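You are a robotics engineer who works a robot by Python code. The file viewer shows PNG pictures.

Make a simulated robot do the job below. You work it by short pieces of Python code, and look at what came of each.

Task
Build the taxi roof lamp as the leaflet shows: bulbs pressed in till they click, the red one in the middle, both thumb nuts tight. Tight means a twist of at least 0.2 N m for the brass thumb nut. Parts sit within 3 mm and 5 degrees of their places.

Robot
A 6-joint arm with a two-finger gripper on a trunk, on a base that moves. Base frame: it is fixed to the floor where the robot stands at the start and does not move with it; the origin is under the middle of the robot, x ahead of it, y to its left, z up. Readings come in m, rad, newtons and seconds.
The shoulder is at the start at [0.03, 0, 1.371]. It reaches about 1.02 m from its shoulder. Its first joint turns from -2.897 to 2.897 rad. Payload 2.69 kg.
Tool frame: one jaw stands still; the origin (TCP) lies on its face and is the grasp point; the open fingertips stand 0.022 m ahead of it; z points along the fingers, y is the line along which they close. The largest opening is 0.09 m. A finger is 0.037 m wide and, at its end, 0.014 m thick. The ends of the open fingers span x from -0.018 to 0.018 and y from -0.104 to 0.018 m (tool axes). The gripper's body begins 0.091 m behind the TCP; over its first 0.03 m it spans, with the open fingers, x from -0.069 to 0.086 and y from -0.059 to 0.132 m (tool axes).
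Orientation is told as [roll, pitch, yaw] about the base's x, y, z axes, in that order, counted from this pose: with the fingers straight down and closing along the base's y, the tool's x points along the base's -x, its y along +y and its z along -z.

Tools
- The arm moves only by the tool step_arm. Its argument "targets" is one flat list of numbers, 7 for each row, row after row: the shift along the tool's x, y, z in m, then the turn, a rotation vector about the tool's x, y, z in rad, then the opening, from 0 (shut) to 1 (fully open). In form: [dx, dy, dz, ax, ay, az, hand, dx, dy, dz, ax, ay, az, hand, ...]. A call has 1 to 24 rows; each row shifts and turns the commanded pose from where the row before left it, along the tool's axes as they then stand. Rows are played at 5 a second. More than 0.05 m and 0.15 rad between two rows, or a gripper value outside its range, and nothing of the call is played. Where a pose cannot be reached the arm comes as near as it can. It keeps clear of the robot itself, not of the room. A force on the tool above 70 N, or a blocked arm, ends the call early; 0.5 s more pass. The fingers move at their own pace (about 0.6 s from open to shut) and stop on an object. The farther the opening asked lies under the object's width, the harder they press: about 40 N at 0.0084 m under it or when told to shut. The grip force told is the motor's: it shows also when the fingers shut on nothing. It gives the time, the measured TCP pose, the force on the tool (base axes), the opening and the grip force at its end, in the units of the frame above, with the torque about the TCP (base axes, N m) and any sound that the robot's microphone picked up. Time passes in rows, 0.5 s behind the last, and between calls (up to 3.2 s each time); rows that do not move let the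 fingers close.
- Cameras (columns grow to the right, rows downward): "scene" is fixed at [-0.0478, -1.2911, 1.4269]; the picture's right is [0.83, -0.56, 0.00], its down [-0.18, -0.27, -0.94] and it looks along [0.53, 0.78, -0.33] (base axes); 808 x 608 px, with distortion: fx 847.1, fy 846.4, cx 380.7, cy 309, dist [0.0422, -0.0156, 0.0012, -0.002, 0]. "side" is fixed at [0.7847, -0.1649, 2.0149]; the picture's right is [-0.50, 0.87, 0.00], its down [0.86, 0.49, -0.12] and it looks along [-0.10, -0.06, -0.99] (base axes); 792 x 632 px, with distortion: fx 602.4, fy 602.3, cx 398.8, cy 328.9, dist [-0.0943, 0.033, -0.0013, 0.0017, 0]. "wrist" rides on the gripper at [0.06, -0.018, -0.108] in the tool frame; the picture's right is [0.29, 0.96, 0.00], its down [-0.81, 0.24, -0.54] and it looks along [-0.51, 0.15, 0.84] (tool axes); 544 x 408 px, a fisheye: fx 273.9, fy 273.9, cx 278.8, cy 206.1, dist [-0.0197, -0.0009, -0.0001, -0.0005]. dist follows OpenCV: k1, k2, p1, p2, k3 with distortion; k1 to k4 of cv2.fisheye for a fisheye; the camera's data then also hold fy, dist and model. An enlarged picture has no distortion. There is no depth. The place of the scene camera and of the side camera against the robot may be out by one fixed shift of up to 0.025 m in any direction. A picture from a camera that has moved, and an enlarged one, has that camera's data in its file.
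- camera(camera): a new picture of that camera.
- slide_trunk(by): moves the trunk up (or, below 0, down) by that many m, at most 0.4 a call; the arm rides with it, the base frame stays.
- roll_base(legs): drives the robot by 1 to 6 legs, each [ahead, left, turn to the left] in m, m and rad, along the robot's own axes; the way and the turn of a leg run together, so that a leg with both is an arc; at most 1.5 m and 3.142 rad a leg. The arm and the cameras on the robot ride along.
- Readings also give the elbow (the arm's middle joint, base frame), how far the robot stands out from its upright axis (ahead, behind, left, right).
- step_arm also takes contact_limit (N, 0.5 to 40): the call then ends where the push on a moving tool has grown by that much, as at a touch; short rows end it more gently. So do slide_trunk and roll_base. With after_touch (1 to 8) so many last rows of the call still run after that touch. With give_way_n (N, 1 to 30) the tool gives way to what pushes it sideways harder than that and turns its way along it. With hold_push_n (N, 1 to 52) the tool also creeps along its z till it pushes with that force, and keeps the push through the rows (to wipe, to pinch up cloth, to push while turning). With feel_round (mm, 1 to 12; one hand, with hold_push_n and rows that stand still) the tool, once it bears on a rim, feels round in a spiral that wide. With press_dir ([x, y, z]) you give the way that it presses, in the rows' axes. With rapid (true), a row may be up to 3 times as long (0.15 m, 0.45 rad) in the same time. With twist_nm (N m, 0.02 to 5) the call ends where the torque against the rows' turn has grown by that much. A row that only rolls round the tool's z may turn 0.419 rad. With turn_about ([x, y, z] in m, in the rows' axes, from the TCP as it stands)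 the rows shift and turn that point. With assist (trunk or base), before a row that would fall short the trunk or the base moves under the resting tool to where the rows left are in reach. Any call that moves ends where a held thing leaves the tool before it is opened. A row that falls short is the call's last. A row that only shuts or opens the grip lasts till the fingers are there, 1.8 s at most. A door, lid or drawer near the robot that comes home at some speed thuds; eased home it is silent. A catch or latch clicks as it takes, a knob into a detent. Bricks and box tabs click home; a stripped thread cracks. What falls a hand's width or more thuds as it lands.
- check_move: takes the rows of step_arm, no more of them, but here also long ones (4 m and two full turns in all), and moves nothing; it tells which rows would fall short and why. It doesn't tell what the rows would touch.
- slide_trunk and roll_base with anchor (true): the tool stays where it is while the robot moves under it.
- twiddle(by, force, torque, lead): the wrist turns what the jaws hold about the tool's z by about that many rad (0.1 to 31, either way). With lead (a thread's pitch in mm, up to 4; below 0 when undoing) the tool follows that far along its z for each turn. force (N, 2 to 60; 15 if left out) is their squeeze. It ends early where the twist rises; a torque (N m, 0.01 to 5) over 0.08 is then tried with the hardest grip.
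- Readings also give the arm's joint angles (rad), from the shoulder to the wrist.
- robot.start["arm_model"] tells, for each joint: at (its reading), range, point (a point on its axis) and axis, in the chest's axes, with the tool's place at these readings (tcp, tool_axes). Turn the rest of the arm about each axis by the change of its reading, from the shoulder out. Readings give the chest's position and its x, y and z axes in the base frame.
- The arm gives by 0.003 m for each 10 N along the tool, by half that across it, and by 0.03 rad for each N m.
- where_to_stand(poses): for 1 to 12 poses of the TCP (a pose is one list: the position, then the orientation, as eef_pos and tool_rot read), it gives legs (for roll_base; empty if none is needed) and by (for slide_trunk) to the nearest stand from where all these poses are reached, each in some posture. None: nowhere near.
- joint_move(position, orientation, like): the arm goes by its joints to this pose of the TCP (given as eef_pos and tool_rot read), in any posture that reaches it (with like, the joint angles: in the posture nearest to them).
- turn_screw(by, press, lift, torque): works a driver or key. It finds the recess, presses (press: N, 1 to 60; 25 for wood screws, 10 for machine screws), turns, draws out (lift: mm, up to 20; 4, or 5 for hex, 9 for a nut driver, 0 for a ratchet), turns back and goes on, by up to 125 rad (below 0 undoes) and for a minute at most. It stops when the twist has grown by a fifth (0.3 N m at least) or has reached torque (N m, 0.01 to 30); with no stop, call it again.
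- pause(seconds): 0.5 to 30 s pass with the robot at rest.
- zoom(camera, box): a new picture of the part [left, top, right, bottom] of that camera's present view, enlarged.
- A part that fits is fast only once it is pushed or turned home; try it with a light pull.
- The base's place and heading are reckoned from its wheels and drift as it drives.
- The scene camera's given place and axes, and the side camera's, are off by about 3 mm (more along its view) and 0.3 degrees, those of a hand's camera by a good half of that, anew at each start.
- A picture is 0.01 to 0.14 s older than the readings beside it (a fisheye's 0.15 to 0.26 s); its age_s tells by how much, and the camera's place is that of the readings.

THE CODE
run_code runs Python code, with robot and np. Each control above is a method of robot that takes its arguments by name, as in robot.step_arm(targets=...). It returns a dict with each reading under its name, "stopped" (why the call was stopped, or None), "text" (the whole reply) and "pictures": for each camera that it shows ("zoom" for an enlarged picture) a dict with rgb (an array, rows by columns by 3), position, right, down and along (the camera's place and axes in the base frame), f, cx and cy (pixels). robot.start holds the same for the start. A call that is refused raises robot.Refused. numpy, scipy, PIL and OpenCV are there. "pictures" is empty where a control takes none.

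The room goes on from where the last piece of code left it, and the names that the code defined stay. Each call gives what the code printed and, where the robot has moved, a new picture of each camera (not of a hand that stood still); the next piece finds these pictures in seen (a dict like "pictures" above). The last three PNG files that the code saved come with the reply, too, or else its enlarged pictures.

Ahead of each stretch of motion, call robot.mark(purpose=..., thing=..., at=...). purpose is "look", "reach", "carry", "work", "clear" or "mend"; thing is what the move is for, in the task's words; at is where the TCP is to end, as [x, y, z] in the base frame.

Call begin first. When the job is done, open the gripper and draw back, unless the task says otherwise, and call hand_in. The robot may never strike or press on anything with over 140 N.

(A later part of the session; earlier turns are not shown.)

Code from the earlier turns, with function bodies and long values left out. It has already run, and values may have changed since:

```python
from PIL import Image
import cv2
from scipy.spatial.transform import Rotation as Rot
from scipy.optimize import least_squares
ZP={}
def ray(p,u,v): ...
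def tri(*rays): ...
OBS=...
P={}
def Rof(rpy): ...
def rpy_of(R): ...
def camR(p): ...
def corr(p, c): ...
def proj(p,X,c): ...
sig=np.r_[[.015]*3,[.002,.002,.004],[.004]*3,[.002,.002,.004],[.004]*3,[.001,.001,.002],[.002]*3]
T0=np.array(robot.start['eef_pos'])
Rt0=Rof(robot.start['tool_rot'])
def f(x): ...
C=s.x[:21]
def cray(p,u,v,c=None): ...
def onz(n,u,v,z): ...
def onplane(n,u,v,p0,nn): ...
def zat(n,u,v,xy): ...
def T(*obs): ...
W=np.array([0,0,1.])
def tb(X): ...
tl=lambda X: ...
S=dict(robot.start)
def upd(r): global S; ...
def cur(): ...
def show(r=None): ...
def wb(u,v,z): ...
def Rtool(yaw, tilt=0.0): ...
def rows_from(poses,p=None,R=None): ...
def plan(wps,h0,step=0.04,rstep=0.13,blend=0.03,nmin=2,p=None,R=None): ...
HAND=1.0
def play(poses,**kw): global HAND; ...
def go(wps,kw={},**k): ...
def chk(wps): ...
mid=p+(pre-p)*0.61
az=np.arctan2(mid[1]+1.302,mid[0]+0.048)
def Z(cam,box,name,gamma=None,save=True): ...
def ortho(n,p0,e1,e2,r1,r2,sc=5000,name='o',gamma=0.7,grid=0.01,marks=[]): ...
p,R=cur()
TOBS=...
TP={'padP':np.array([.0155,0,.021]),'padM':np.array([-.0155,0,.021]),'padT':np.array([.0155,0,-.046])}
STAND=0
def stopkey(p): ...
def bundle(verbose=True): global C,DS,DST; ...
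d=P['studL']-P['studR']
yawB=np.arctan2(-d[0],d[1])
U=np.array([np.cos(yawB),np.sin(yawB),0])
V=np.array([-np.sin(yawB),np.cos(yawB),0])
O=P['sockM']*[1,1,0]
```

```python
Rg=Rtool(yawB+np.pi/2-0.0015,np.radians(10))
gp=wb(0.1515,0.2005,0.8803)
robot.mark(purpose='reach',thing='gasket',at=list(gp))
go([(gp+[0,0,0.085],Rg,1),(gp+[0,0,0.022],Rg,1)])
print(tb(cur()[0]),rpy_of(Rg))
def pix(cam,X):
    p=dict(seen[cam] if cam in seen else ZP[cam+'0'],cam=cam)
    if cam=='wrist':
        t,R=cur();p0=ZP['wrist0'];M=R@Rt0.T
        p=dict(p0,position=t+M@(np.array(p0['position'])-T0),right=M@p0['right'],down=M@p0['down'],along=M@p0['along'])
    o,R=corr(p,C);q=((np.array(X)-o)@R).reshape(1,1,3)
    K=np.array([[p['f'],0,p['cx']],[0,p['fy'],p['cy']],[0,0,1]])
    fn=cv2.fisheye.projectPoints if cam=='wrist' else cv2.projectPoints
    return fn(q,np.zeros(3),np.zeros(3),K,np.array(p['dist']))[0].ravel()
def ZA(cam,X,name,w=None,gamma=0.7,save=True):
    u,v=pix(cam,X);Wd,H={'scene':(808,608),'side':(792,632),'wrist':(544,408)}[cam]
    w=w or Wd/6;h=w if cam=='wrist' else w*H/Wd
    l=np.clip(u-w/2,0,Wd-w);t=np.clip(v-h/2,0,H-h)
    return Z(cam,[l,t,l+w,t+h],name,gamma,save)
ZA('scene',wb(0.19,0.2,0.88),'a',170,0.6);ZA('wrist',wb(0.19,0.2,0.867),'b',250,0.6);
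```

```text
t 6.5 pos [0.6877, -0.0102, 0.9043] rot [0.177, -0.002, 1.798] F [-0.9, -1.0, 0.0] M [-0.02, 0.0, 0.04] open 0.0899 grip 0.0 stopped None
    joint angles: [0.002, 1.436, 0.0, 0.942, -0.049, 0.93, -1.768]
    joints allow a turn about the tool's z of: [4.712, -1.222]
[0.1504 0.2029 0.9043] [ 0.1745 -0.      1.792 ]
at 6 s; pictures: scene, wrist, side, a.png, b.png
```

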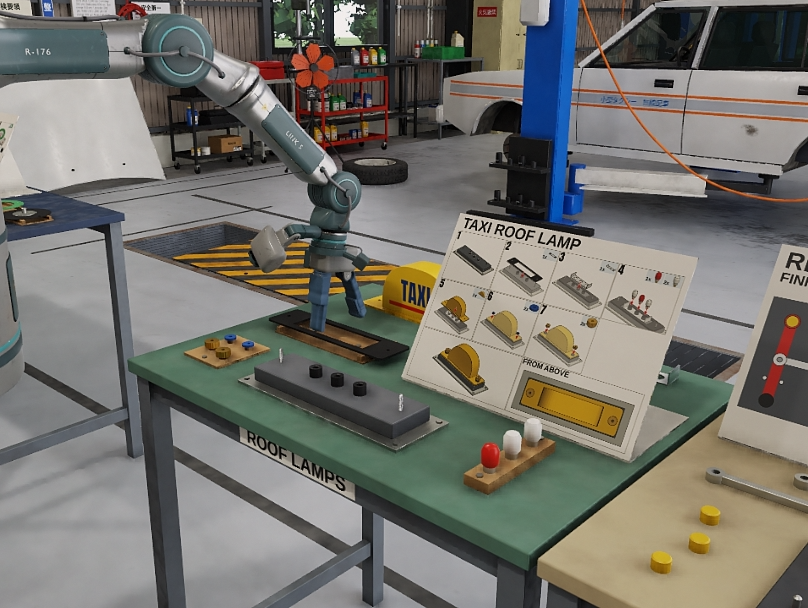

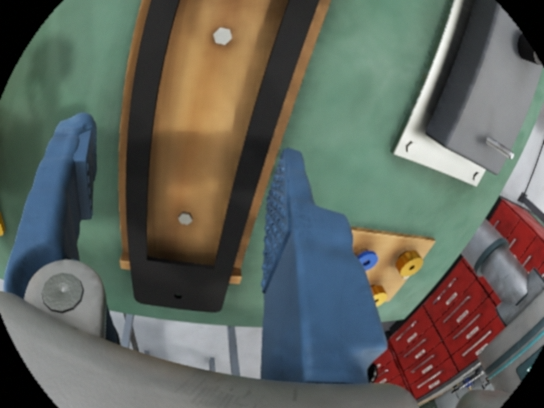

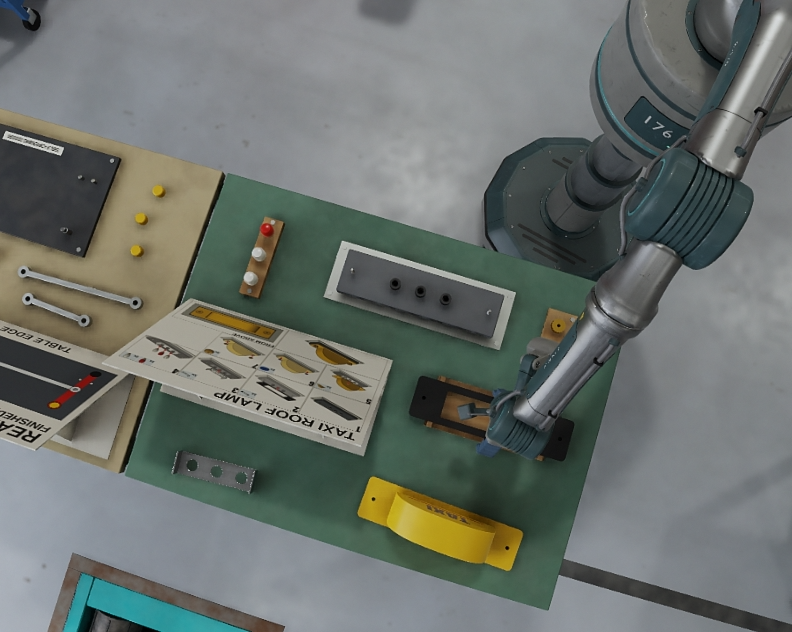

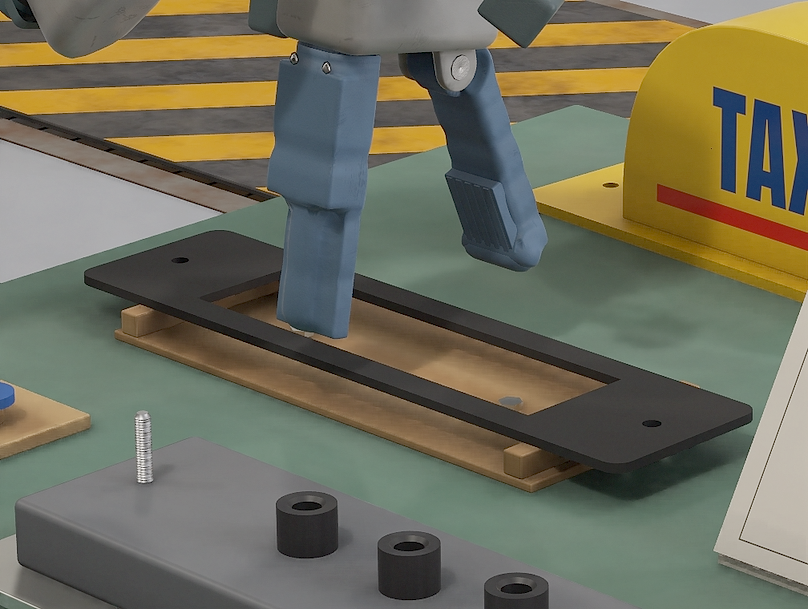

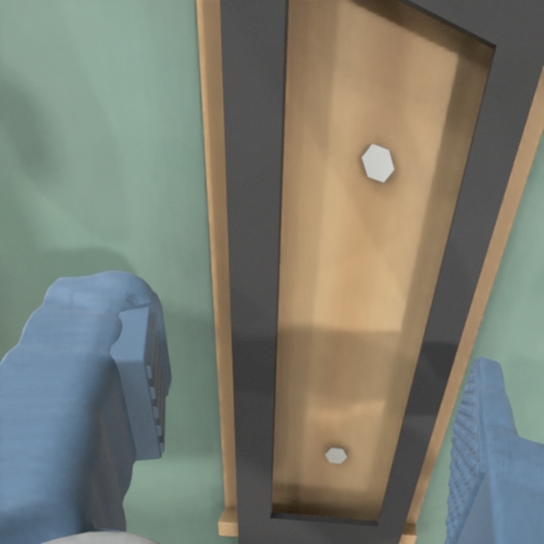

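```python
NZ=0
def look(items,half=0.012,sc=12000,name='m',gamma=0.6,grid=0.002,cols=3):
    """items: (cam,point). top-down rectified patches: right = -V, down = -U"""
    global NZ
    ims=[];names=[]
    for cam,X in items:
        NZ+=1;n='z%d'%NZ;names.append(n)
        ZA(cam,X,n,save=False);ZP[n]['stand']=STAND
        im=ortho(n,np.array(X),-V,-U,(-half,half),(-half,half),sc=sc,name=None,gamma=gamma,grid=None)
        ZP[n]['ortho']=(np.array(X),half,sc,im.copy(),C.copy())
        c=int(round(half*sc));ov=im.copy()
        cv2.line(ov,(c,0),(c,2*c),(255,0,0),1);cv2.line(ov,(0,c),(2*c,c),(255,0,0),1)
        im=cv2.addWeighted(im,.5,ov,.5,0)
        cv2.putText(im,n+' '+cam,(3,12),0,0.4,(255,255,0));ims.append(im[:2*c,:2*c])
    while len(ims)%cols: ims.append(np.zeros_like(ims[0]))
    Image.fromarray(np.vstack([np.hstack(ims[i:i+cols]) for i in range(0,len(ims),cols)])).save(name+'.png')
    return names
print(look([('wrist',P[k]) for k in ['gb2','gb1','gasL','nutA','studL','plBL']],half=0.0125))
t,R=cur();print(proj(ZP['a'],t+R@TP['padP'],C))
```

```text
['z1', 'z2', 'z3', 'z4', 'z5', 'z6']
[345.5865 334.422 ]
at 6 s; pictures: m.png
```

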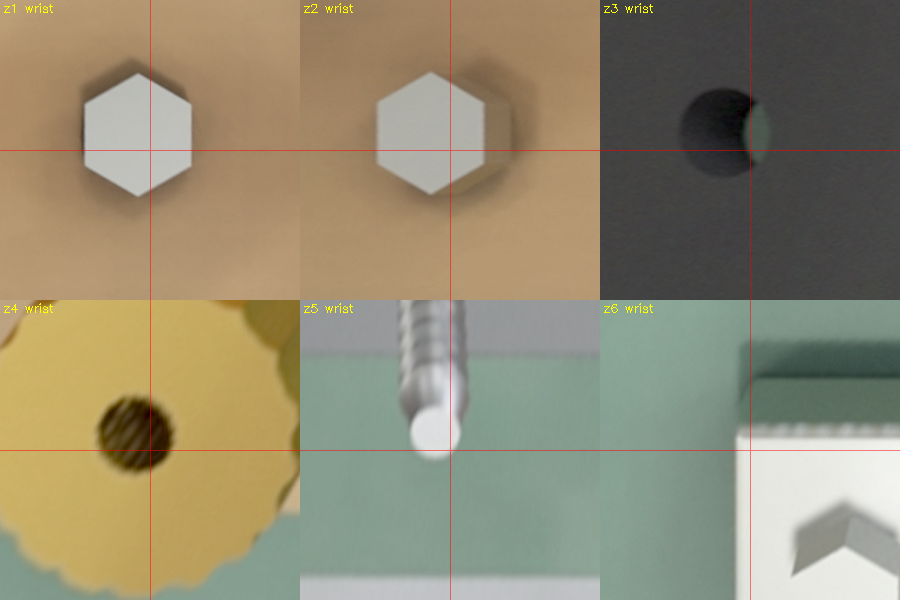

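```python
def mobs(n,x,y):
    """montage pixel -> observation in picture n"""
    X,half,sc,im,c=ZP[n]['ortho'];w=2*int(round(half*sc))
    Y=X-V*((x%w)/sc-half)-U*((y%w)/sc-half)
    u,v=proj(ZP[n],Y,c);return (n,float(u),float(v))
new={'gb2':('z1',138,134.5),'gb1':('z2',430.5,132.5),'gasL':('z3',724.5,132.5),'nutA':('z4',135.5,434),'studL':('z5',435,432),'plBL':('z6',737,436)}
for k,o in new.items(): OBS[k].append(mobs(*o))
def fix(obs,prior=(.002,.006)):
    """obs: list of (world point,(n,u,v)) in hand pictures of this stop -> true TCP pose"""
    t,R=ZP[obs[0][1][0]]['tcp']
    def f(x):
        dR=Rot.from_rotvec(x[3:]).as_matrix()
        return np.concatenate([x[:3]/prior[0],x[3:]/prior[1]]+[(proj(ZP[n],t+dR.T@(X-t-x[:3]),C)-[u,v])/1.2 for X,(n,u,v) in obs])
    s=least_squares(f,np.zeros(6),x_scale=.001);x=s.x
    print('fix dt(uvz) mm',np.array([x[:3]@U,x[:3]@V,x[2]])*1000,'dr mrad',np.array([x[3:]@U,x[3:]@V,x[5]])*1000,'cost',round(s.cost,1))
    return t+x[:3],Rot.from_rotvec(x[3:]).as_matrix()@R
t,R=fix([(P[k],mobs(*o)) for k,o in new.items()]);print(tb(t),rpy_of(R))
bundle()
def reframe():
    global U,V,O,yawB
    d=P['studL']-P['studR'];yawB=np.arctan2(-d[0],d[1]);print('yaw',yawB,np.linalg.norm(d))
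    U=np.array([np.cos(yawB),np.sin(yawB),0]);V=np.array([-np.sin(yawB),np.cos(yawB),0]);O=P['sockM']*[1,1,0];print(O)
reframe()
t,R=fix([(P[k],OBS[k][-1]) for k in new]);print(tb(t),rpy_of(R),tb(P['gasL']),tb(P['gasR']))
# summed commands so far
Rm=Rtool(az,np.radians(6));tm,Rmm=ZP['h1']['tcp']
print('commanded',tb(mid+Rm@Rmm.T@(gp+[0,0,.022]-tm)),rpy_of(Rm@Rmm.T@Rg))
```

```text
fix dt(uvz) mm [-1.1535 -0.9761 -0.4835] dr mrad [-1.4855  3.7873  1.0943] cost 1.1
[0.1493 0.202  0.9038] [ 0.1808 -0.0005  1.7991]
cost 52.828744814886434 101
[[ -3.9654 -10.5218   8.4324]
 [ -0.3988  -0.0782  -1.985 ]
 [  1.097    0.8541  -1.8948]
 [ -0.2907   0.4267   0.1468]
 [ -3.438   -1.0117   0.7066]
 [  1.1021  -0.1605   0.4193]
 [ -0.4164   1.4092   0.0059]]
{'padP': array([ 0.0156, -0.0004,  0.0215]), 'padM': array([-0.0157, -0.0003,  0.0214]), 'padT': array([ 0.0153, -0.0005, -0.0467])}
[ 0.2854 -0.3832  1.1986] [ 0.0481 -0.0087  0.2552  1.7853  1.7377  0.9286]
[ 0.5281 -0.1578  1.0405] [ 0.2452  0.456  -0.024  -0.5987 -0.3512  0.2869]
[ 0.6877 -0.0102  0.9043] [-0.2847 -0.4244 -0.2496 -1.5985  1.7181  0.7614]
yaw 0.22277345608659868 0.2707646747711668
[ 0.5861 -0.2407  0.    ]
fix dt(uvz) mm [-0.3619 -0.3496 -0.2675] dr mrad [-1.141   2.2292  0.7959] cost 0.2
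[0.1497 0.2021 0.904 ] [ 0.1792 -0.0009  1.7988] [0.1913 0.3363 0.8666] [0.191  0.0651 0.8667]
commanded [0.1512 0.2    0.9033] [ 0.1741 -0.0048  1.7972]
at 6 s; pictures: none, as the robot has not moved
```

```python
gp=wb(0.1522,0.2007,0.8803)
go([(gp,Rg,1)],step=0.012,kw=dict(contact_limit=8))
print(tb(cur()[0]),rpy_of(Rg))
ZA('scene',wb(0.19,0.2,0.88),'a',None,0.6);ZA('wrist',wb(0.19,0.2,0.867),'b',250,0.6);
```

```text
t 8.0 pos [0.6899, -0.0111, 0.8791] rot [0.179, -0.002, 1.798] F [-0.8, -0.1, 0.2] M [-0.01, 0.0, 0.01] open 0.0899 grip 0.0 stopped None
    joint angles: [0.003, 1.504, 0.0, 0.866, -0.049, 0.942, -1.77]
    joints allow a turn about the tool's z of: [4.712, -1.222]
[0.152  0.201  0.8791] [ 0.1745 -0.      1.792 ]
at 8 s; pictures: scene, wrist, side, a.png, b.png
```

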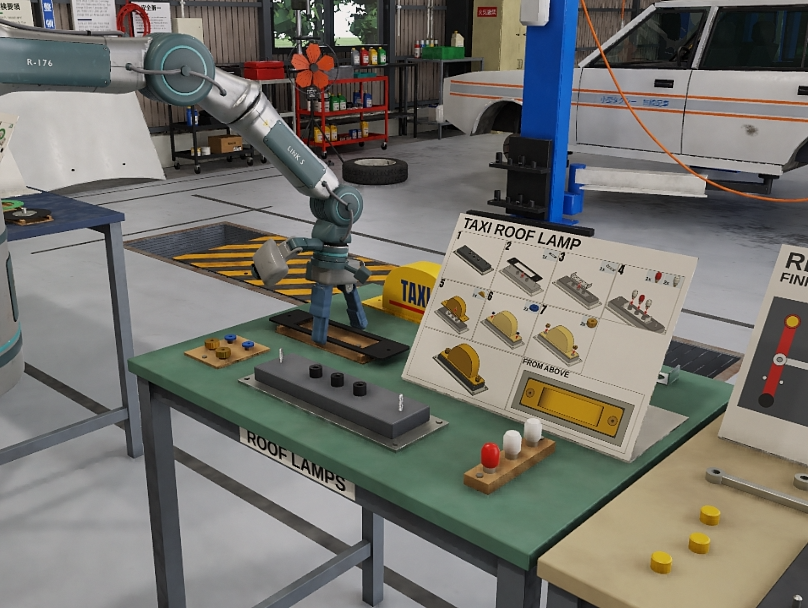

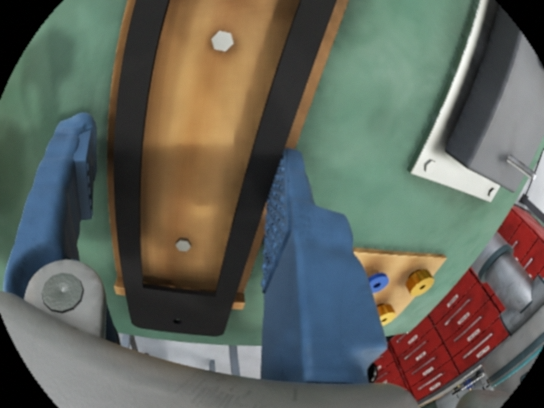

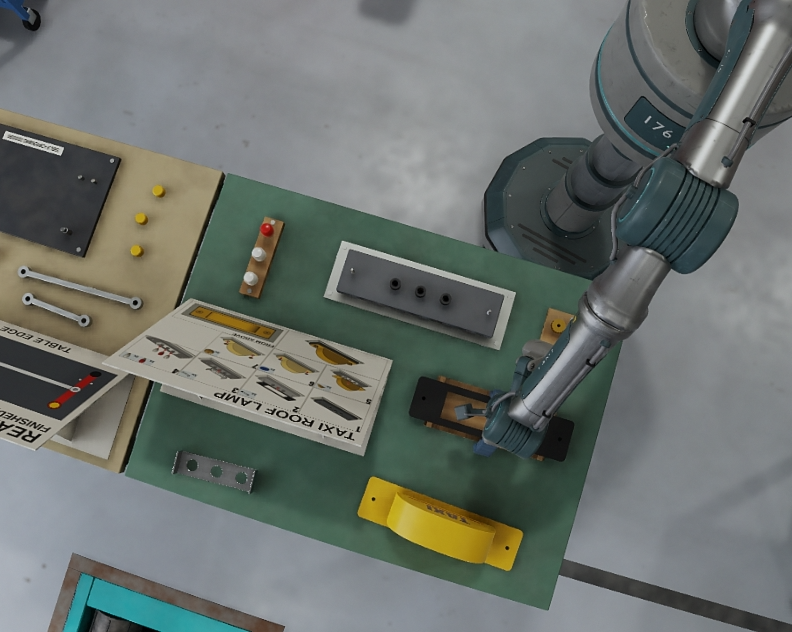

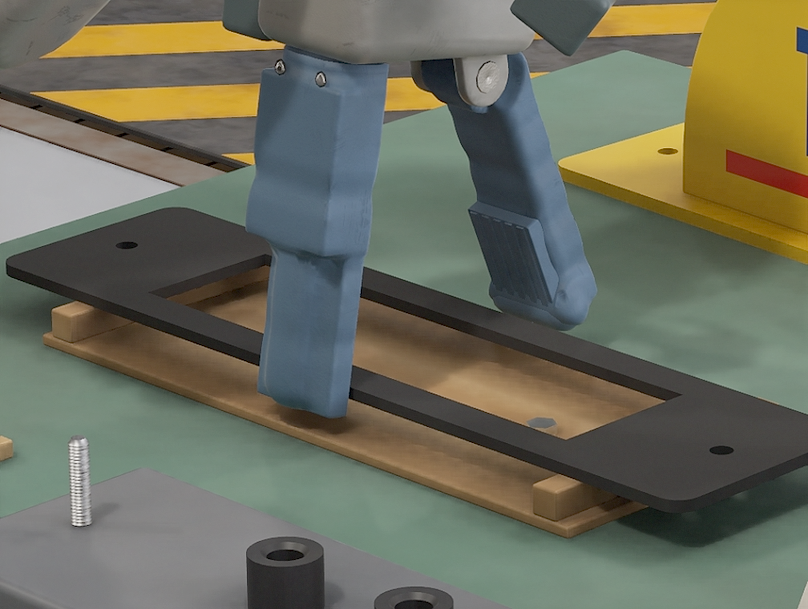

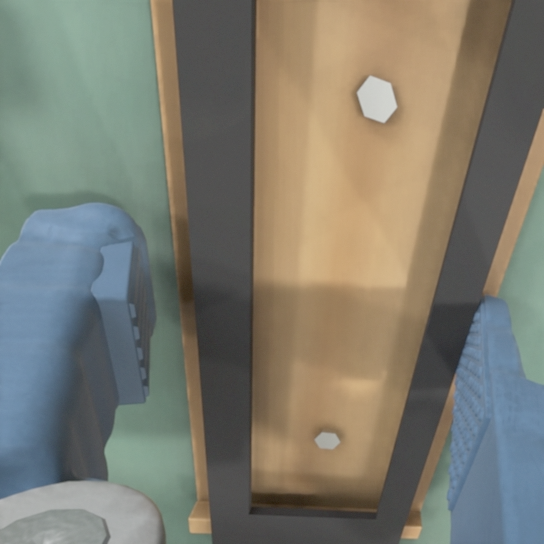

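```python
def grip(w,n=1):
    global HAND
    HAND=max(w,0)/0.09
    r=upd(robot.step_arm(targets=[0,0,0,0,0,0,HAND]*n));show(r)
grip(0.074,2)
ZA('scene',wb(0.19,0.2,0.88),'a',None,0.6);ZA('wrist',wb(0.19,0.2,0.867),'b',250,0.6);
```

```text
t 8.8 pos [0.6902, -0.0115, 0.879] rot [0.172, 0.005, 1.798] F [-0.3, 0.1, 0.1] M [0.0, 0.03, -0.02] open 0.079 grip 20.0 stopped None
    mean force: [-0.01, -0.24, 0.34]
    joint angles: [0.003, 1.499, 0.0, 0.874, -0.054, 0.93, -1.763]
    joints allow a turn about the tool's z of: [4.712, -1.222]
at 9 s; pictures: scene, wrist, side, a.png, b.png
```

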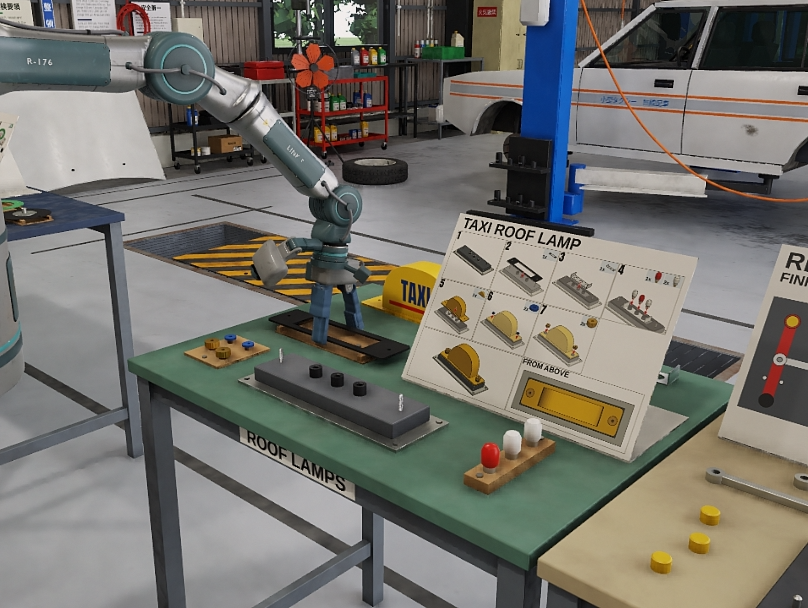

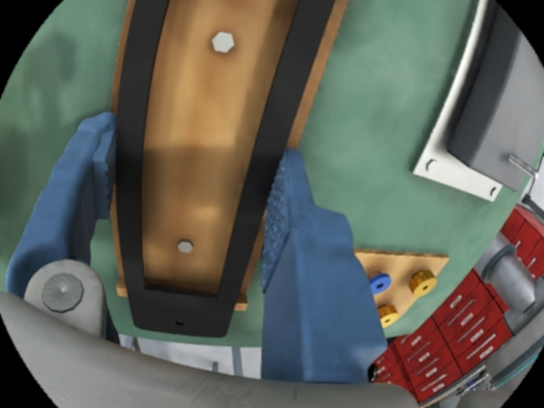

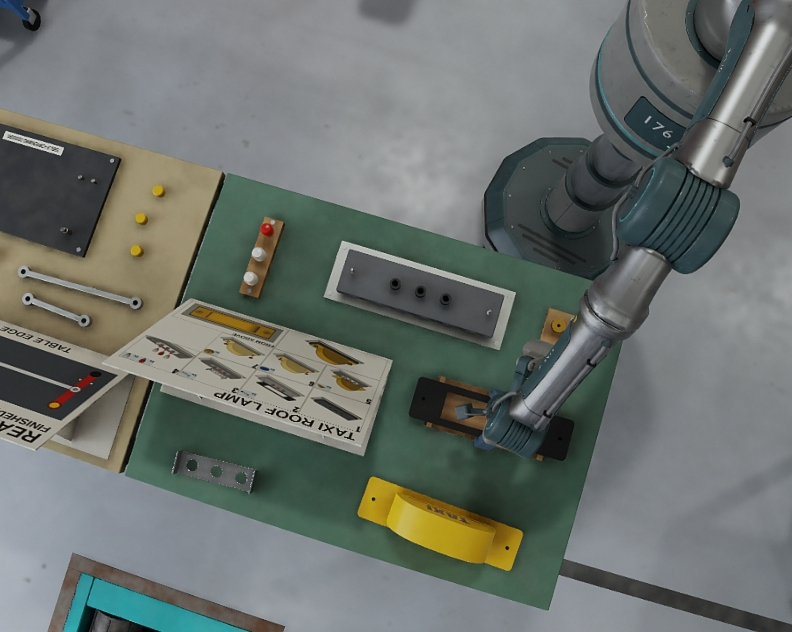

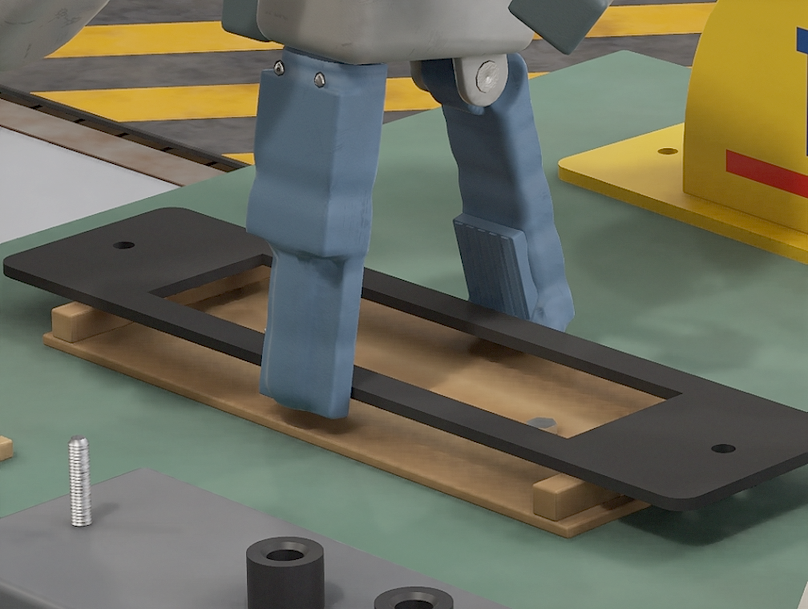

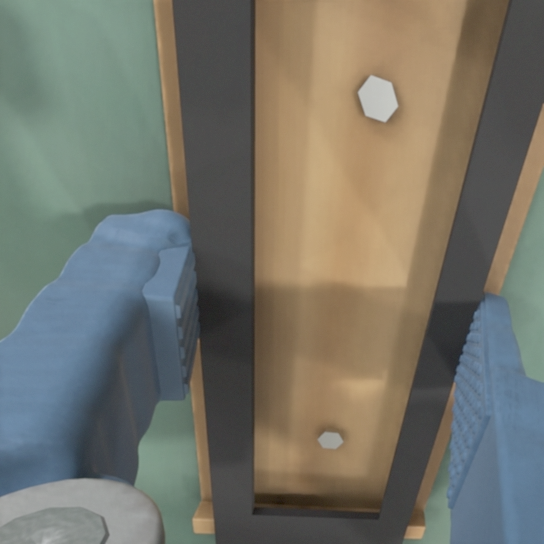

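```python
t,R=cur();Rg2=R.copy()
tg=t-U*0.1907-V*0.2007+W*0.0505
robot.mark(purpose='carry',thing='gasket',at=list(tg-W*0.027))
go([(t+W*0.075,R,HAND),(tg+W*0.03,R,HAND),(tg,R,HAND)],step=0.03,blend=0.03)
print(tb(cur()[0]),tb(tg),rpy_of(R))
ZA('scene',P['studL'],'a',None,0.6);ZA('scene',P['studR'],'b',None,0.6)
hL=P['studL']*[1,1,0]+W*0.917;hR=P['studR']*[1,1,0]+W*0.917
print(look([('wrist',hL),('scene',hL),('side',hL),('wrist',P['sockM']),('scene',hR),('side',hR),('wrist',P['sockL']),('wrist',P['sockR']),('wrist',P['gb2'])],half=0.0125,gamma=0.5))
```

```text
t 12.3 pos [0.5475, -0.2511, 0.9287] rot [0.174, 0.002, 1.788] F [0.4, 0.2, -1.1] M [0.02, 0.01, 0.0] open 0.079 grip 19.7 stopped None
    joint angles: [0.41, 1.208, 0.0, 1.447, -0.173, 0.634, -2.053]
    joints allow a turn about the tool's z of: [5.061, -0.873]
[-0.0399 -0.0016  0.9287] [-0.0385 -0.0001  0.9295] [0.172 0.005 1.798]
['z7', 'z8', 'z9', 'z10', 'z11', 'z12', 'z13', 'z14', 'z15']
at 12 s; pictures: scene, wrist, side, a.png, b.png, m.png
```

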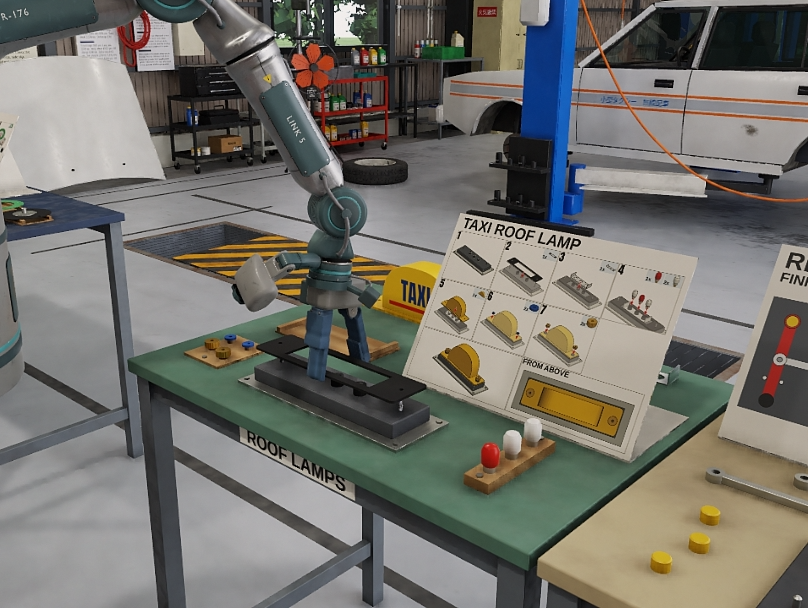

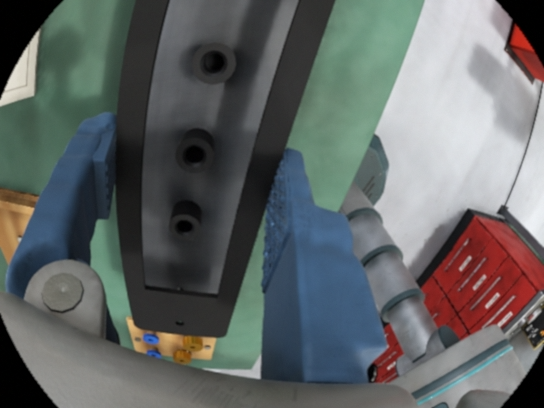

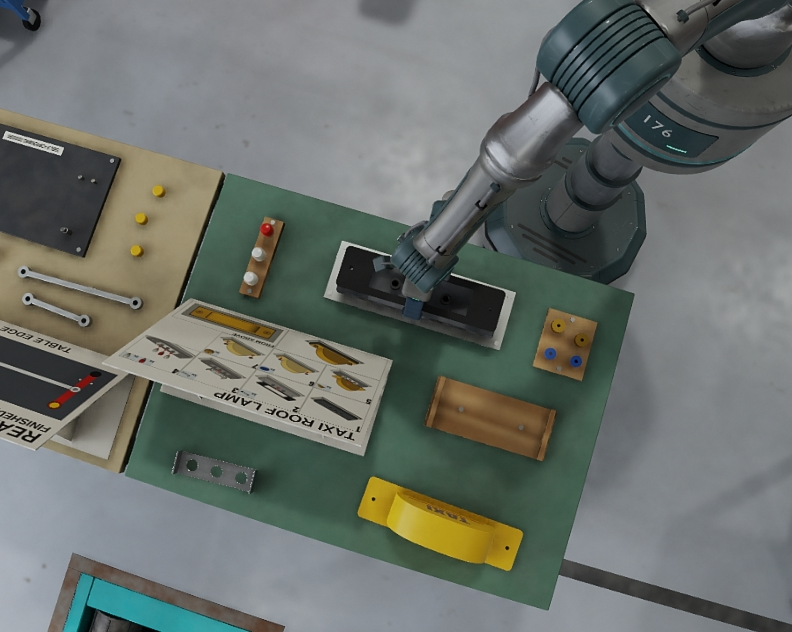

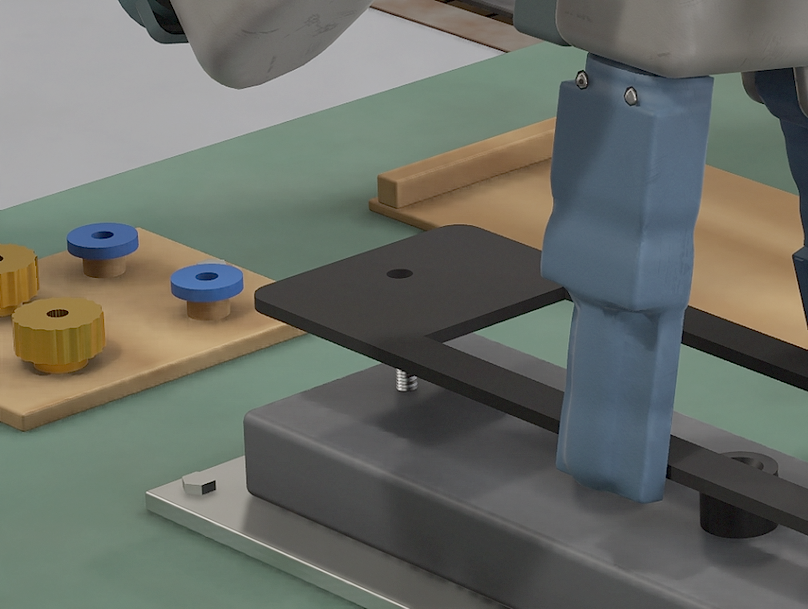

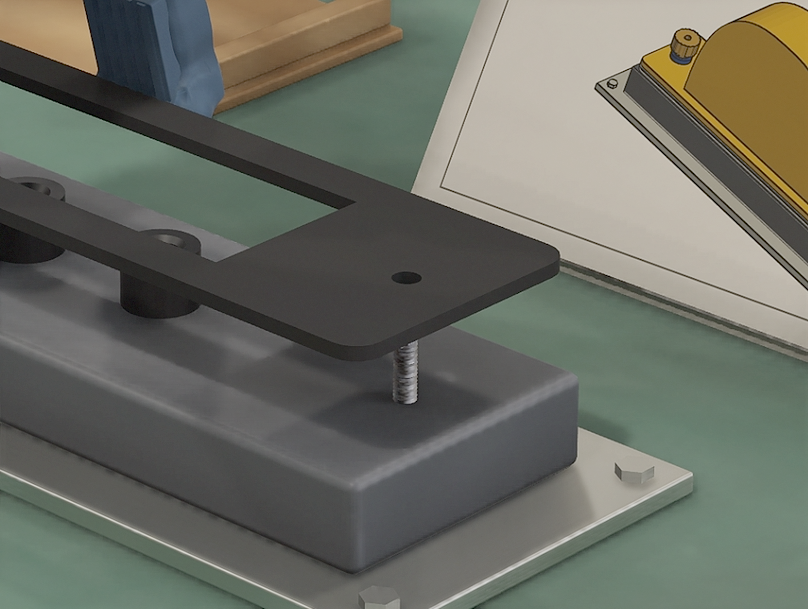

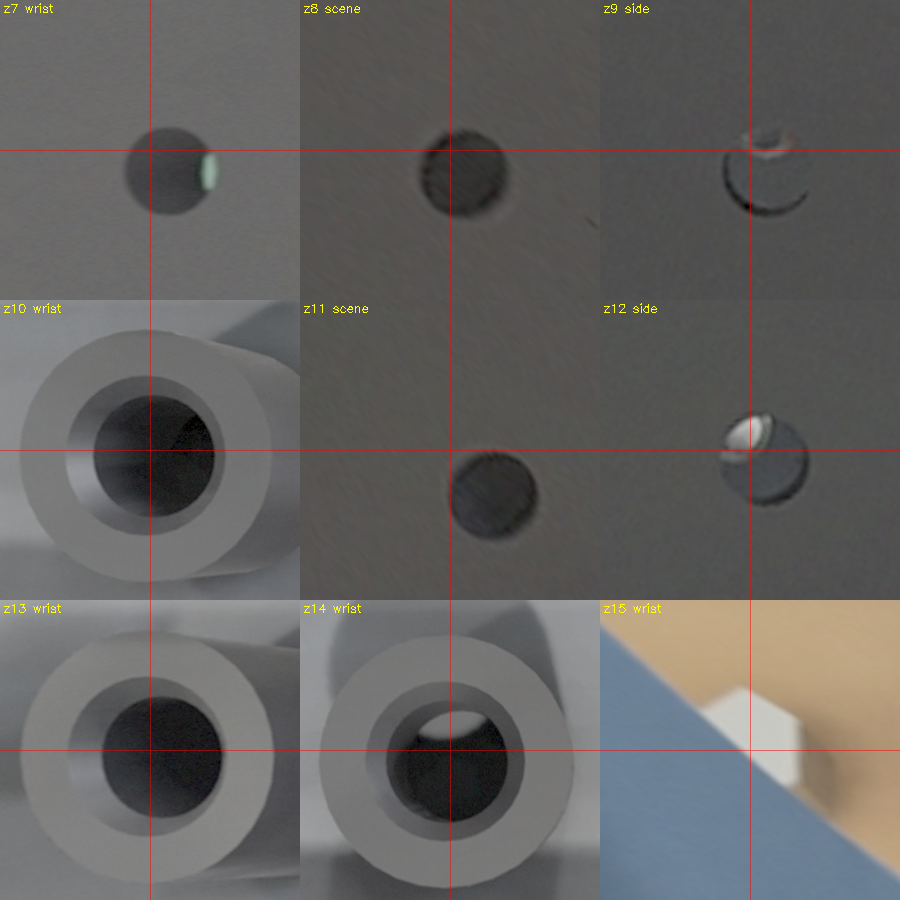

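```python
for k,o in {'sockM':('z10',146,455.5),'sockL':('z13',147,756.5),'sockR':('z14',445.5,761.5)}.items(): OBS[k].append(mobs(*o))
a=T(mobs('z8',464,173),mobs('z9',768,171));b=T(mobs('z11',494,495),mobs('z12',765,459))
print(tb(a[0]),a[1],tb(b[0]),b[1],tb(P['studL']),tb(P['studR']))
def align2(a,b,A,B,z,level=True):
    """tool pose that brings held points a,b over A,B at height z"""
    t,R=cur();d=a-b;D=(A-B)*[1,1,0]
    if not level: d=d*[1,1,0]
    dR=Rot.align_vectors([D/np.linalg.norm(D)],[d/np.linalg.norm(d)])[0]
    m=(a+b)/2;M=(A+B)/2*[1,1,0]+W*z
    print('shift',(tb(M)-tb(m))*1000,'turn',dR.as_rotvec()@np.array([U,V,W]).T)
    return M+dR.apply(t-m),dR.as_matrix()@R
t2,R2=align2(a[0],b[0],P['studL'],P['studR'],0.9135)
go([(t2,R2,HAND)],step=0.004,nmin=3)
print(tb(cur()[0]),tb(t2),rpy_of(R2))
hL[2]=hR[2]=0.9135
print(look([('wrist',hL),('scene',hL),('side',hL),('wrist',P['sockM']),('scene',hR),('side',hR)],half=0.0125,gamma=0.5))
```

```text
[-0.0018  0.1342  0.917 ] [0.0002 0.0002] [-0.0011 -0.1366  0.9154] [0.0001 0.0001] [0.     0.1355 0.9069] [ 0.     -0.1352  0.907 ]
shift [ 1.4845  1.3989 -2.7144] turn [-0.0059  0.     -0.0029]
t 13.9 pos [0.5492, -0.2476, 0.9257] rot [0.171, 0.004, 1.789] F [0.0, -0.9, -0.9] M [0.02, 0.02, 0.01] open 0.079 grip 20.2 stopped None
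    joint angles: [0.403, 1.211, 0.0, 1.449, -0.176, 0.623, -2.042]
    joints allow a turn about the tool's z of: [5.061, -0.873]
[-0.0375  0.0015  0.9257] [-0.0384  0.      0.926 ] [0.174  0.0079 1.7851]
['z16', 'z17', 'z18', 'z19', 'z20', 'z21']
at 14 s; pictures: scene, wrist, side, m.png
```

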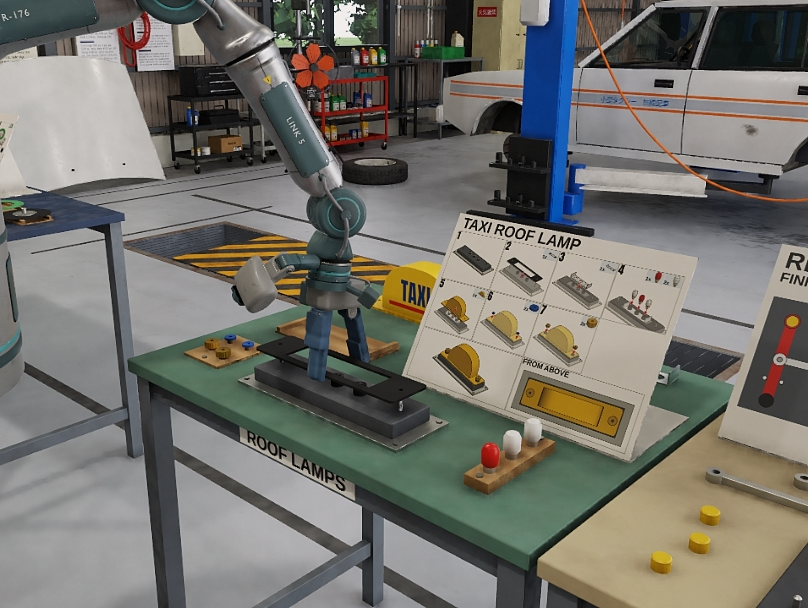

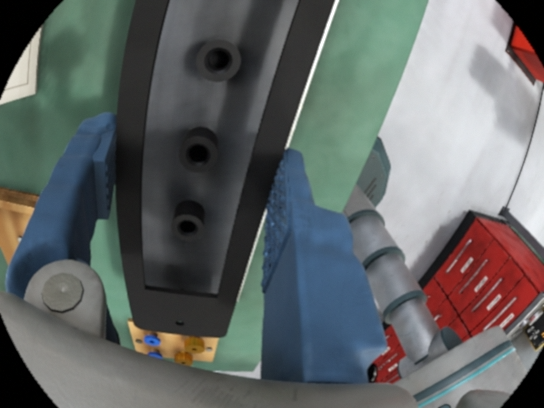

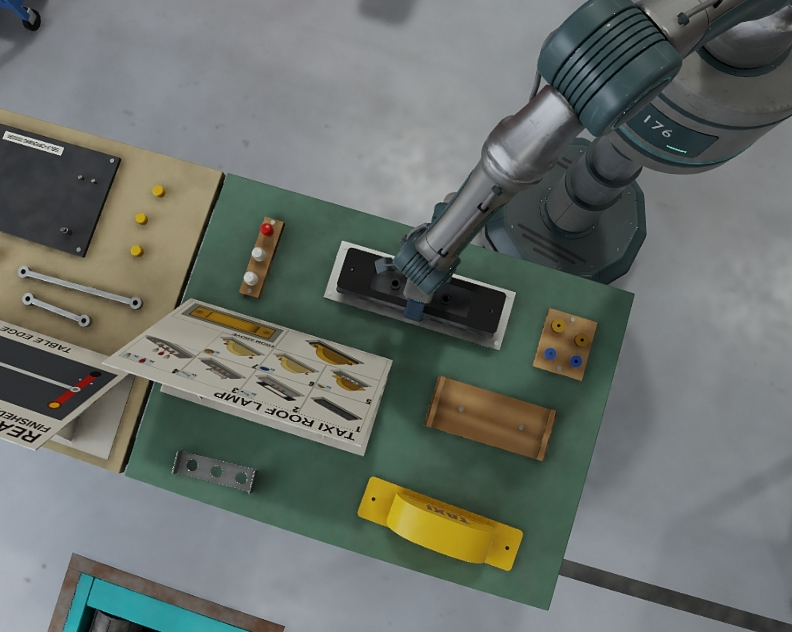

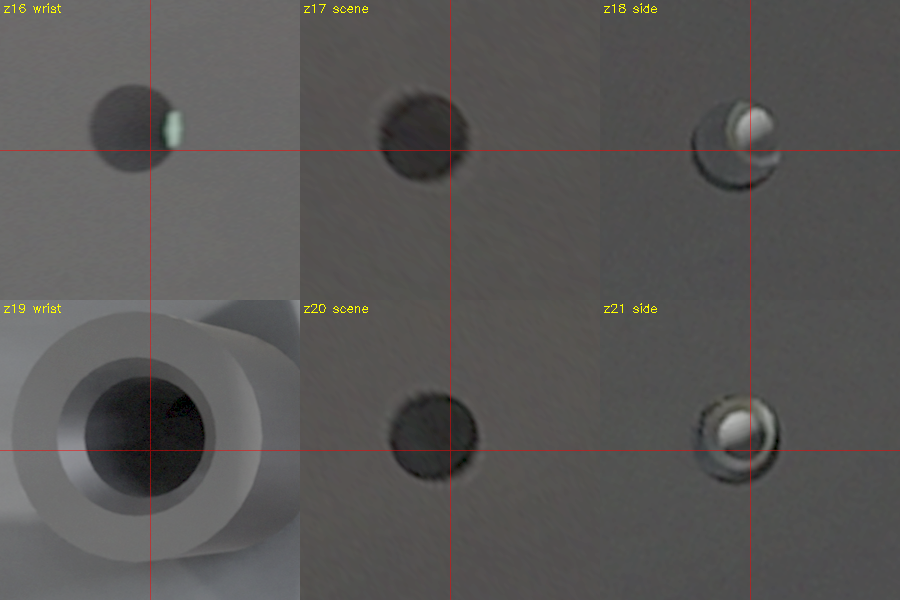

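```python
a=T(mobs('z17',423,137),mobs('z18',736,146));b=T(mobs('z20',433,436),mobs('z21',737,439))
print(tb(a[0]),a[1],tb(b[0]),b[1])
t2,R2=align2(a[0],b[0],P['studL'],P['studR'],0.913,level=False)
t,R=cur();t2=t+(t2-t)
poses=[(t2,R2,HAND),(t2-W*0.0005,R2,HAND)]+[(t2-W*d,R2,HAND) for d in (0.002,0.004,0.007,0.011,0.015,0.018,0.020)]
play(poses,contact_limit=4)
print(tb(cur()[0]))
ZA('scene',P['studL'],'a',None,0.6);ZA('scene',P['studR'],'b',None,0.6)
```

```text
[0.0004 0.1367 0.914 ] [0.0001 0.0001] [ 0.001  -0.1341  0.9137] [0. 0.]
shift [-0.63   -1.1662 -0.8216] turn [ 0.      0.     -0.0021]
t 16.2 pos [0.5493, -0.2482, 0.9058] rot [0.171, 0.004, 1.789] F [-0.1, 0.7, -0.9] M [0.0, 0.01, 0.03] open 0.079 grip 20.1 stopped None
    joint angles: [0.405, 1.257, 0.0, 1.415, -0.18, 0.611, -2.04]
    joints allow a turn about the tool's z of: [5.061, -0.873]
[-0.0375  0.0009  0.9058]
at 16 s; pictures: scene, wrist, side, a.png, b.png
```

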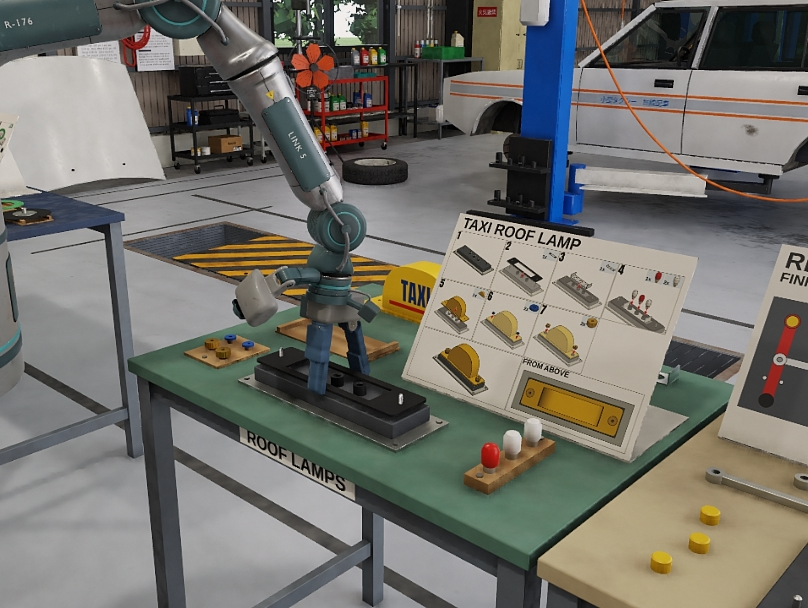

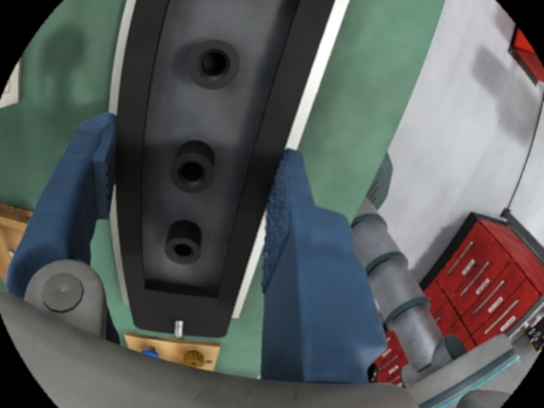

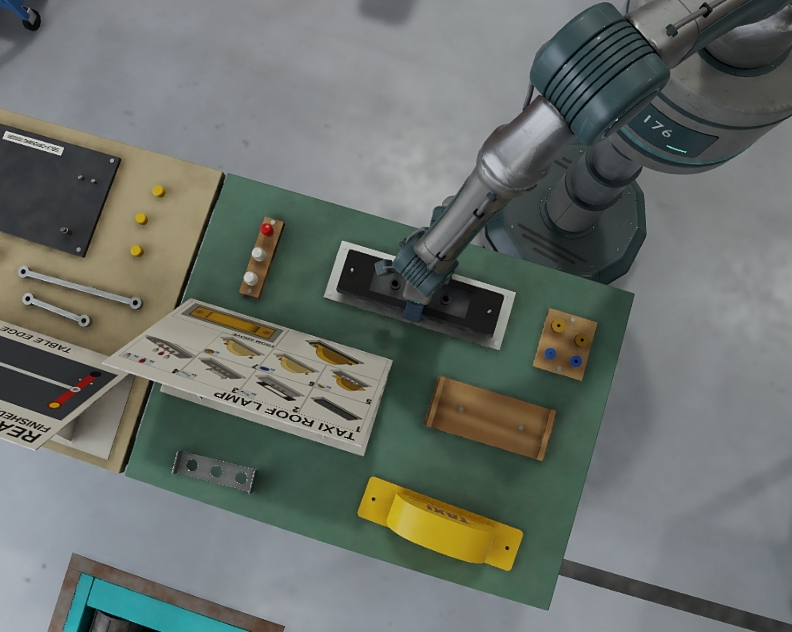

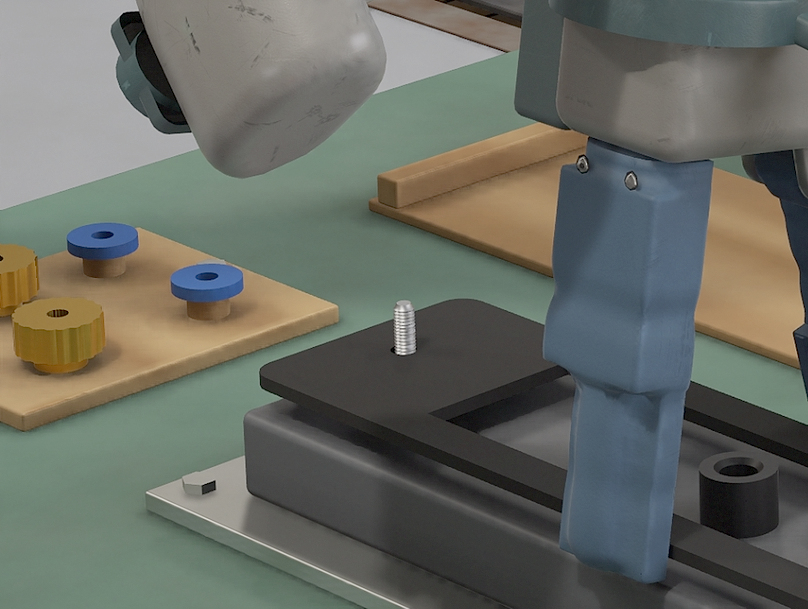

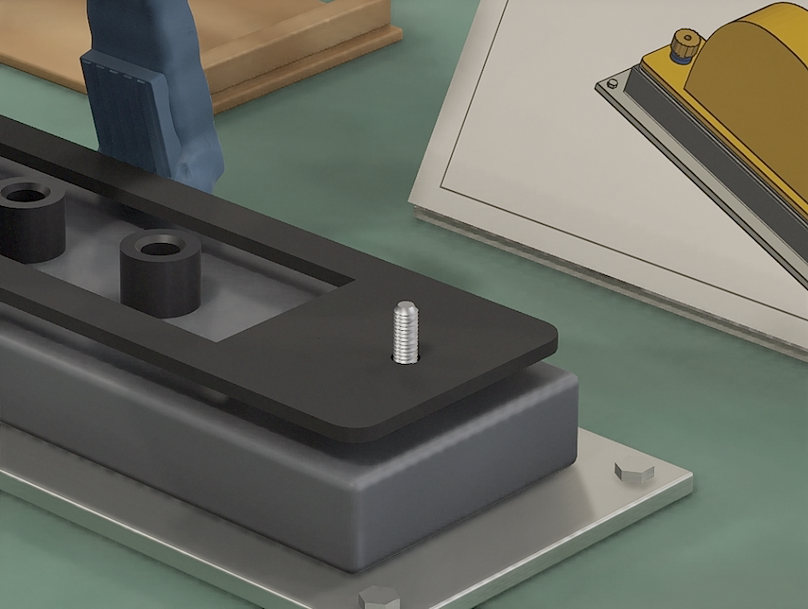

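```python
bundle(False);reframe()
def axisdist(n,u,v,c=np.array([0.0,0.0])):
    o,d=cray(ZP[n],u,v);t=((c-o[:2])@d[:2])/(d[:2]@d[:2]);X=o+t*d;return np.linalg.norm(X[:2]-c),X
for uv in [(174,408),(165,310),(131,80),(120,5)]: print('scene',axisdist('g7',*uv))
for uv in [(232,450),(330,495),(500,527),(300,195),(450,10)]: print('wrist',axisdist('g8',*uv))
for uv in [(310,160),(385,20),(620,335),(780,215)]: print('side',axisdist('g6',*uv))
for uv in [(215,300),(215,392),(130,330),(130,405)]: print('column',axisdist('g8',*uv))
t,R=ZP['h2']['tcp']
print('pod',[R.T@(onplane('h2',*uv,t,R[:,0])-t) for uv in [(135,310),(175,355),(180,193),(495,90),(335,90),(415,10)]])
print('refl holes',[tb(onz('t6',*uv,0.8515)) for uv in [(261,269.5),(406,304.5),(551,340)]])
print('refl tabs',[tb(onz('t6',*uv,0.8725)) for uv in [(173,192),(180,194),(137,324),(145,326),(625,301),(633,303),(591,434),(599,436)]])
print(tb(P['refTopBack']),tb(P['refTopFront']),zat('s6',351,331,P['refTopFront']),zat('s2',442,586,P['plFR']))
for uv in [(226,174),(634,293),(549,609),(126,475)]: print('table',tb(onz('side0',*uv,.8495)))
for a,b in [((461,212),(364,454)),((698,257),(102,364)),((402,377),(392,361))]: print('leaflet',tb(T(('scene0',*a),('side0',*b))[0]))
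print('legs',tb(onz('wrist0',203,107,0)),tb(onz('wrist0',364,120,0)))
Rr=Rtool(yawB-np.pi/2+0.064)
print(robot.where_to_stand(poses=[list(map(float,np.r_[wb(0.462,-0.198,0.877),rpy_of(Rr)]))])['text'])
print(S['text'])
```

```text
yaw 0.22245131154175715 0.2707208396225009
[ 0.586  -0.2407  0.    ]
scene (np.float64(0.17062514875420276), array([ 0.1681, -0.0293,  0.9356]))
scene (np.float64(0.1735461415198895), array([ 0.1709, -0.0301,  0.9996]))
scene (np.float64(0.17318211072052125), array([ 0.1706, -0.03  ,  1.1428]))
scene (np.float64(0.17311497245778976), array([ 0.1705, -0.03  ,  1.1873]))
wrist (np.float64(0.13988302831567917), array([0.137 , 0.0284, 0.829 ]))
wrist (np.float64(0.17228839093043444), array([0.1708, 0.0222, 0.9905]))
wrist (np.float64(0.17141474737855458), array([0.1699, 0.0225, 1.1007]))
wrist (np.float64(0.12372380368173631), array([-0.0874, -0.0876,  0.8114]))
wrist (np.float64(0.17121540350298417), array([-0.107 , -0.1336,  0.9244]))
side (np.float64(0.1642190390445595), array([-0.0024, -0.1642,  0.8691]))
side (np.float64(0.16927359186941146), array([-0.0013, -0.1693,  1.0801]))
side (np.float64(0.17625439197770337), array([0.0755, 0.1592, 0.9686]))
side (np.float64(0.17172546419383825), array([0.0727, 0.1556, 1.177 ]))
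column (np.float64(0.06422418958163557), array([-0.051 , -0.0391,  0.6833]))
column (np.float64(0.060899648933377626), array([0.0565, 0.0226, 0.7255]))
column (np.float64(0.07856157710687135), array([-0.0608, -0.0497,  0.4463]))
column (np.float64(0.06966946167894446), array([0.0652, 0.0246, 0.4739]))
pod [array([-0.    ,  0.1303, -0.1142]), array([-0.    ,  0.1095, -0.0924]), array([-0.    ,  0.1103, -0.1753]), array([-0.    , -0.0427, -0.24  ]), array([-0.    ,  0.0366, -0.2329]), array([-0.    , -0.0002, -0.2754])]
refl holes [array([ 0.4481, -0.3263,  0.8515]), array([ 0.4449, -0.2763,  0.8515]), array([ 0.4417, -0.2264,  0.8515])]
refl tabs [array([ 0.4286, -0.3559,  0.8725]), array([ 0.4286, -0.3535,  0.8725]), array([ 0.4721, -0.3531,  0.8725]), array([ 0.472 , -0.3504,  0.8725]), array([ 0.4186, -0.2028,  0.8725]), array([ 0.4185, -0.2001,  0.8725]), array([ 0.4621, -0.1999,  0.8725]), array([ 0.4619, -0.1972,  0.8725])]
[ 0.4718 -0.352   0.8727] [ 0.4285 -0.3545  0.8726] 0.8494100176065907 0.849493419042868
table [-0.126  -0.4523  0.8495]
table [-0.1294  0.4086  0.8495]
table [0.5077 0.4103 0.8495]
table [ 0.5079 -0.4473  0.8495]
leaflet [ 0.3    -0.0057  1.1137]
leaflet [ 0.2914 -0.4332  1.1158]
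leaflet [ 0.1404 -0.0138  0.8534]
legs [-0.1061 -0.4249  0.    ] [-0.0987  0.3748  0.    ]
legs: [[0.675, -0.15, 0.0]]
by: -0.4
clock: 16.2
eef_pos: [0.5493, -0.2482, 0.9058]
tool_rot: [0.171, 0.004, 1.789]
ft_force: [-0.1, 0.7, -0.9]
torque: [0.0, 0.01, 0.03]
opening: 0.079
grip_force: 20.1
joint angles: [0.405, 1.257, 0.0, 1.415, -0.18, 0.611, -2.04]
elbow: [0.3977, -0.1574, 1.4554]
joints allow a turn about the tool's z of: [5.061, -0.873]
trunk travel left (down, up): [-0.44, 0.1]
robot x, y, heading: [-0.0031, 0.002, -0.005]
stands out: [0.646, 0.27, 0.27, 0.326]
chest position: [0.0047, -0.0023, 1.3708]
chest axes: [[1.0, 0.0, -0.0038], [0.0, 1.0, 0.0014], [0.0038, -0.0014, 1.0]]
at 16 s; pictures: scene, wrist, side
```

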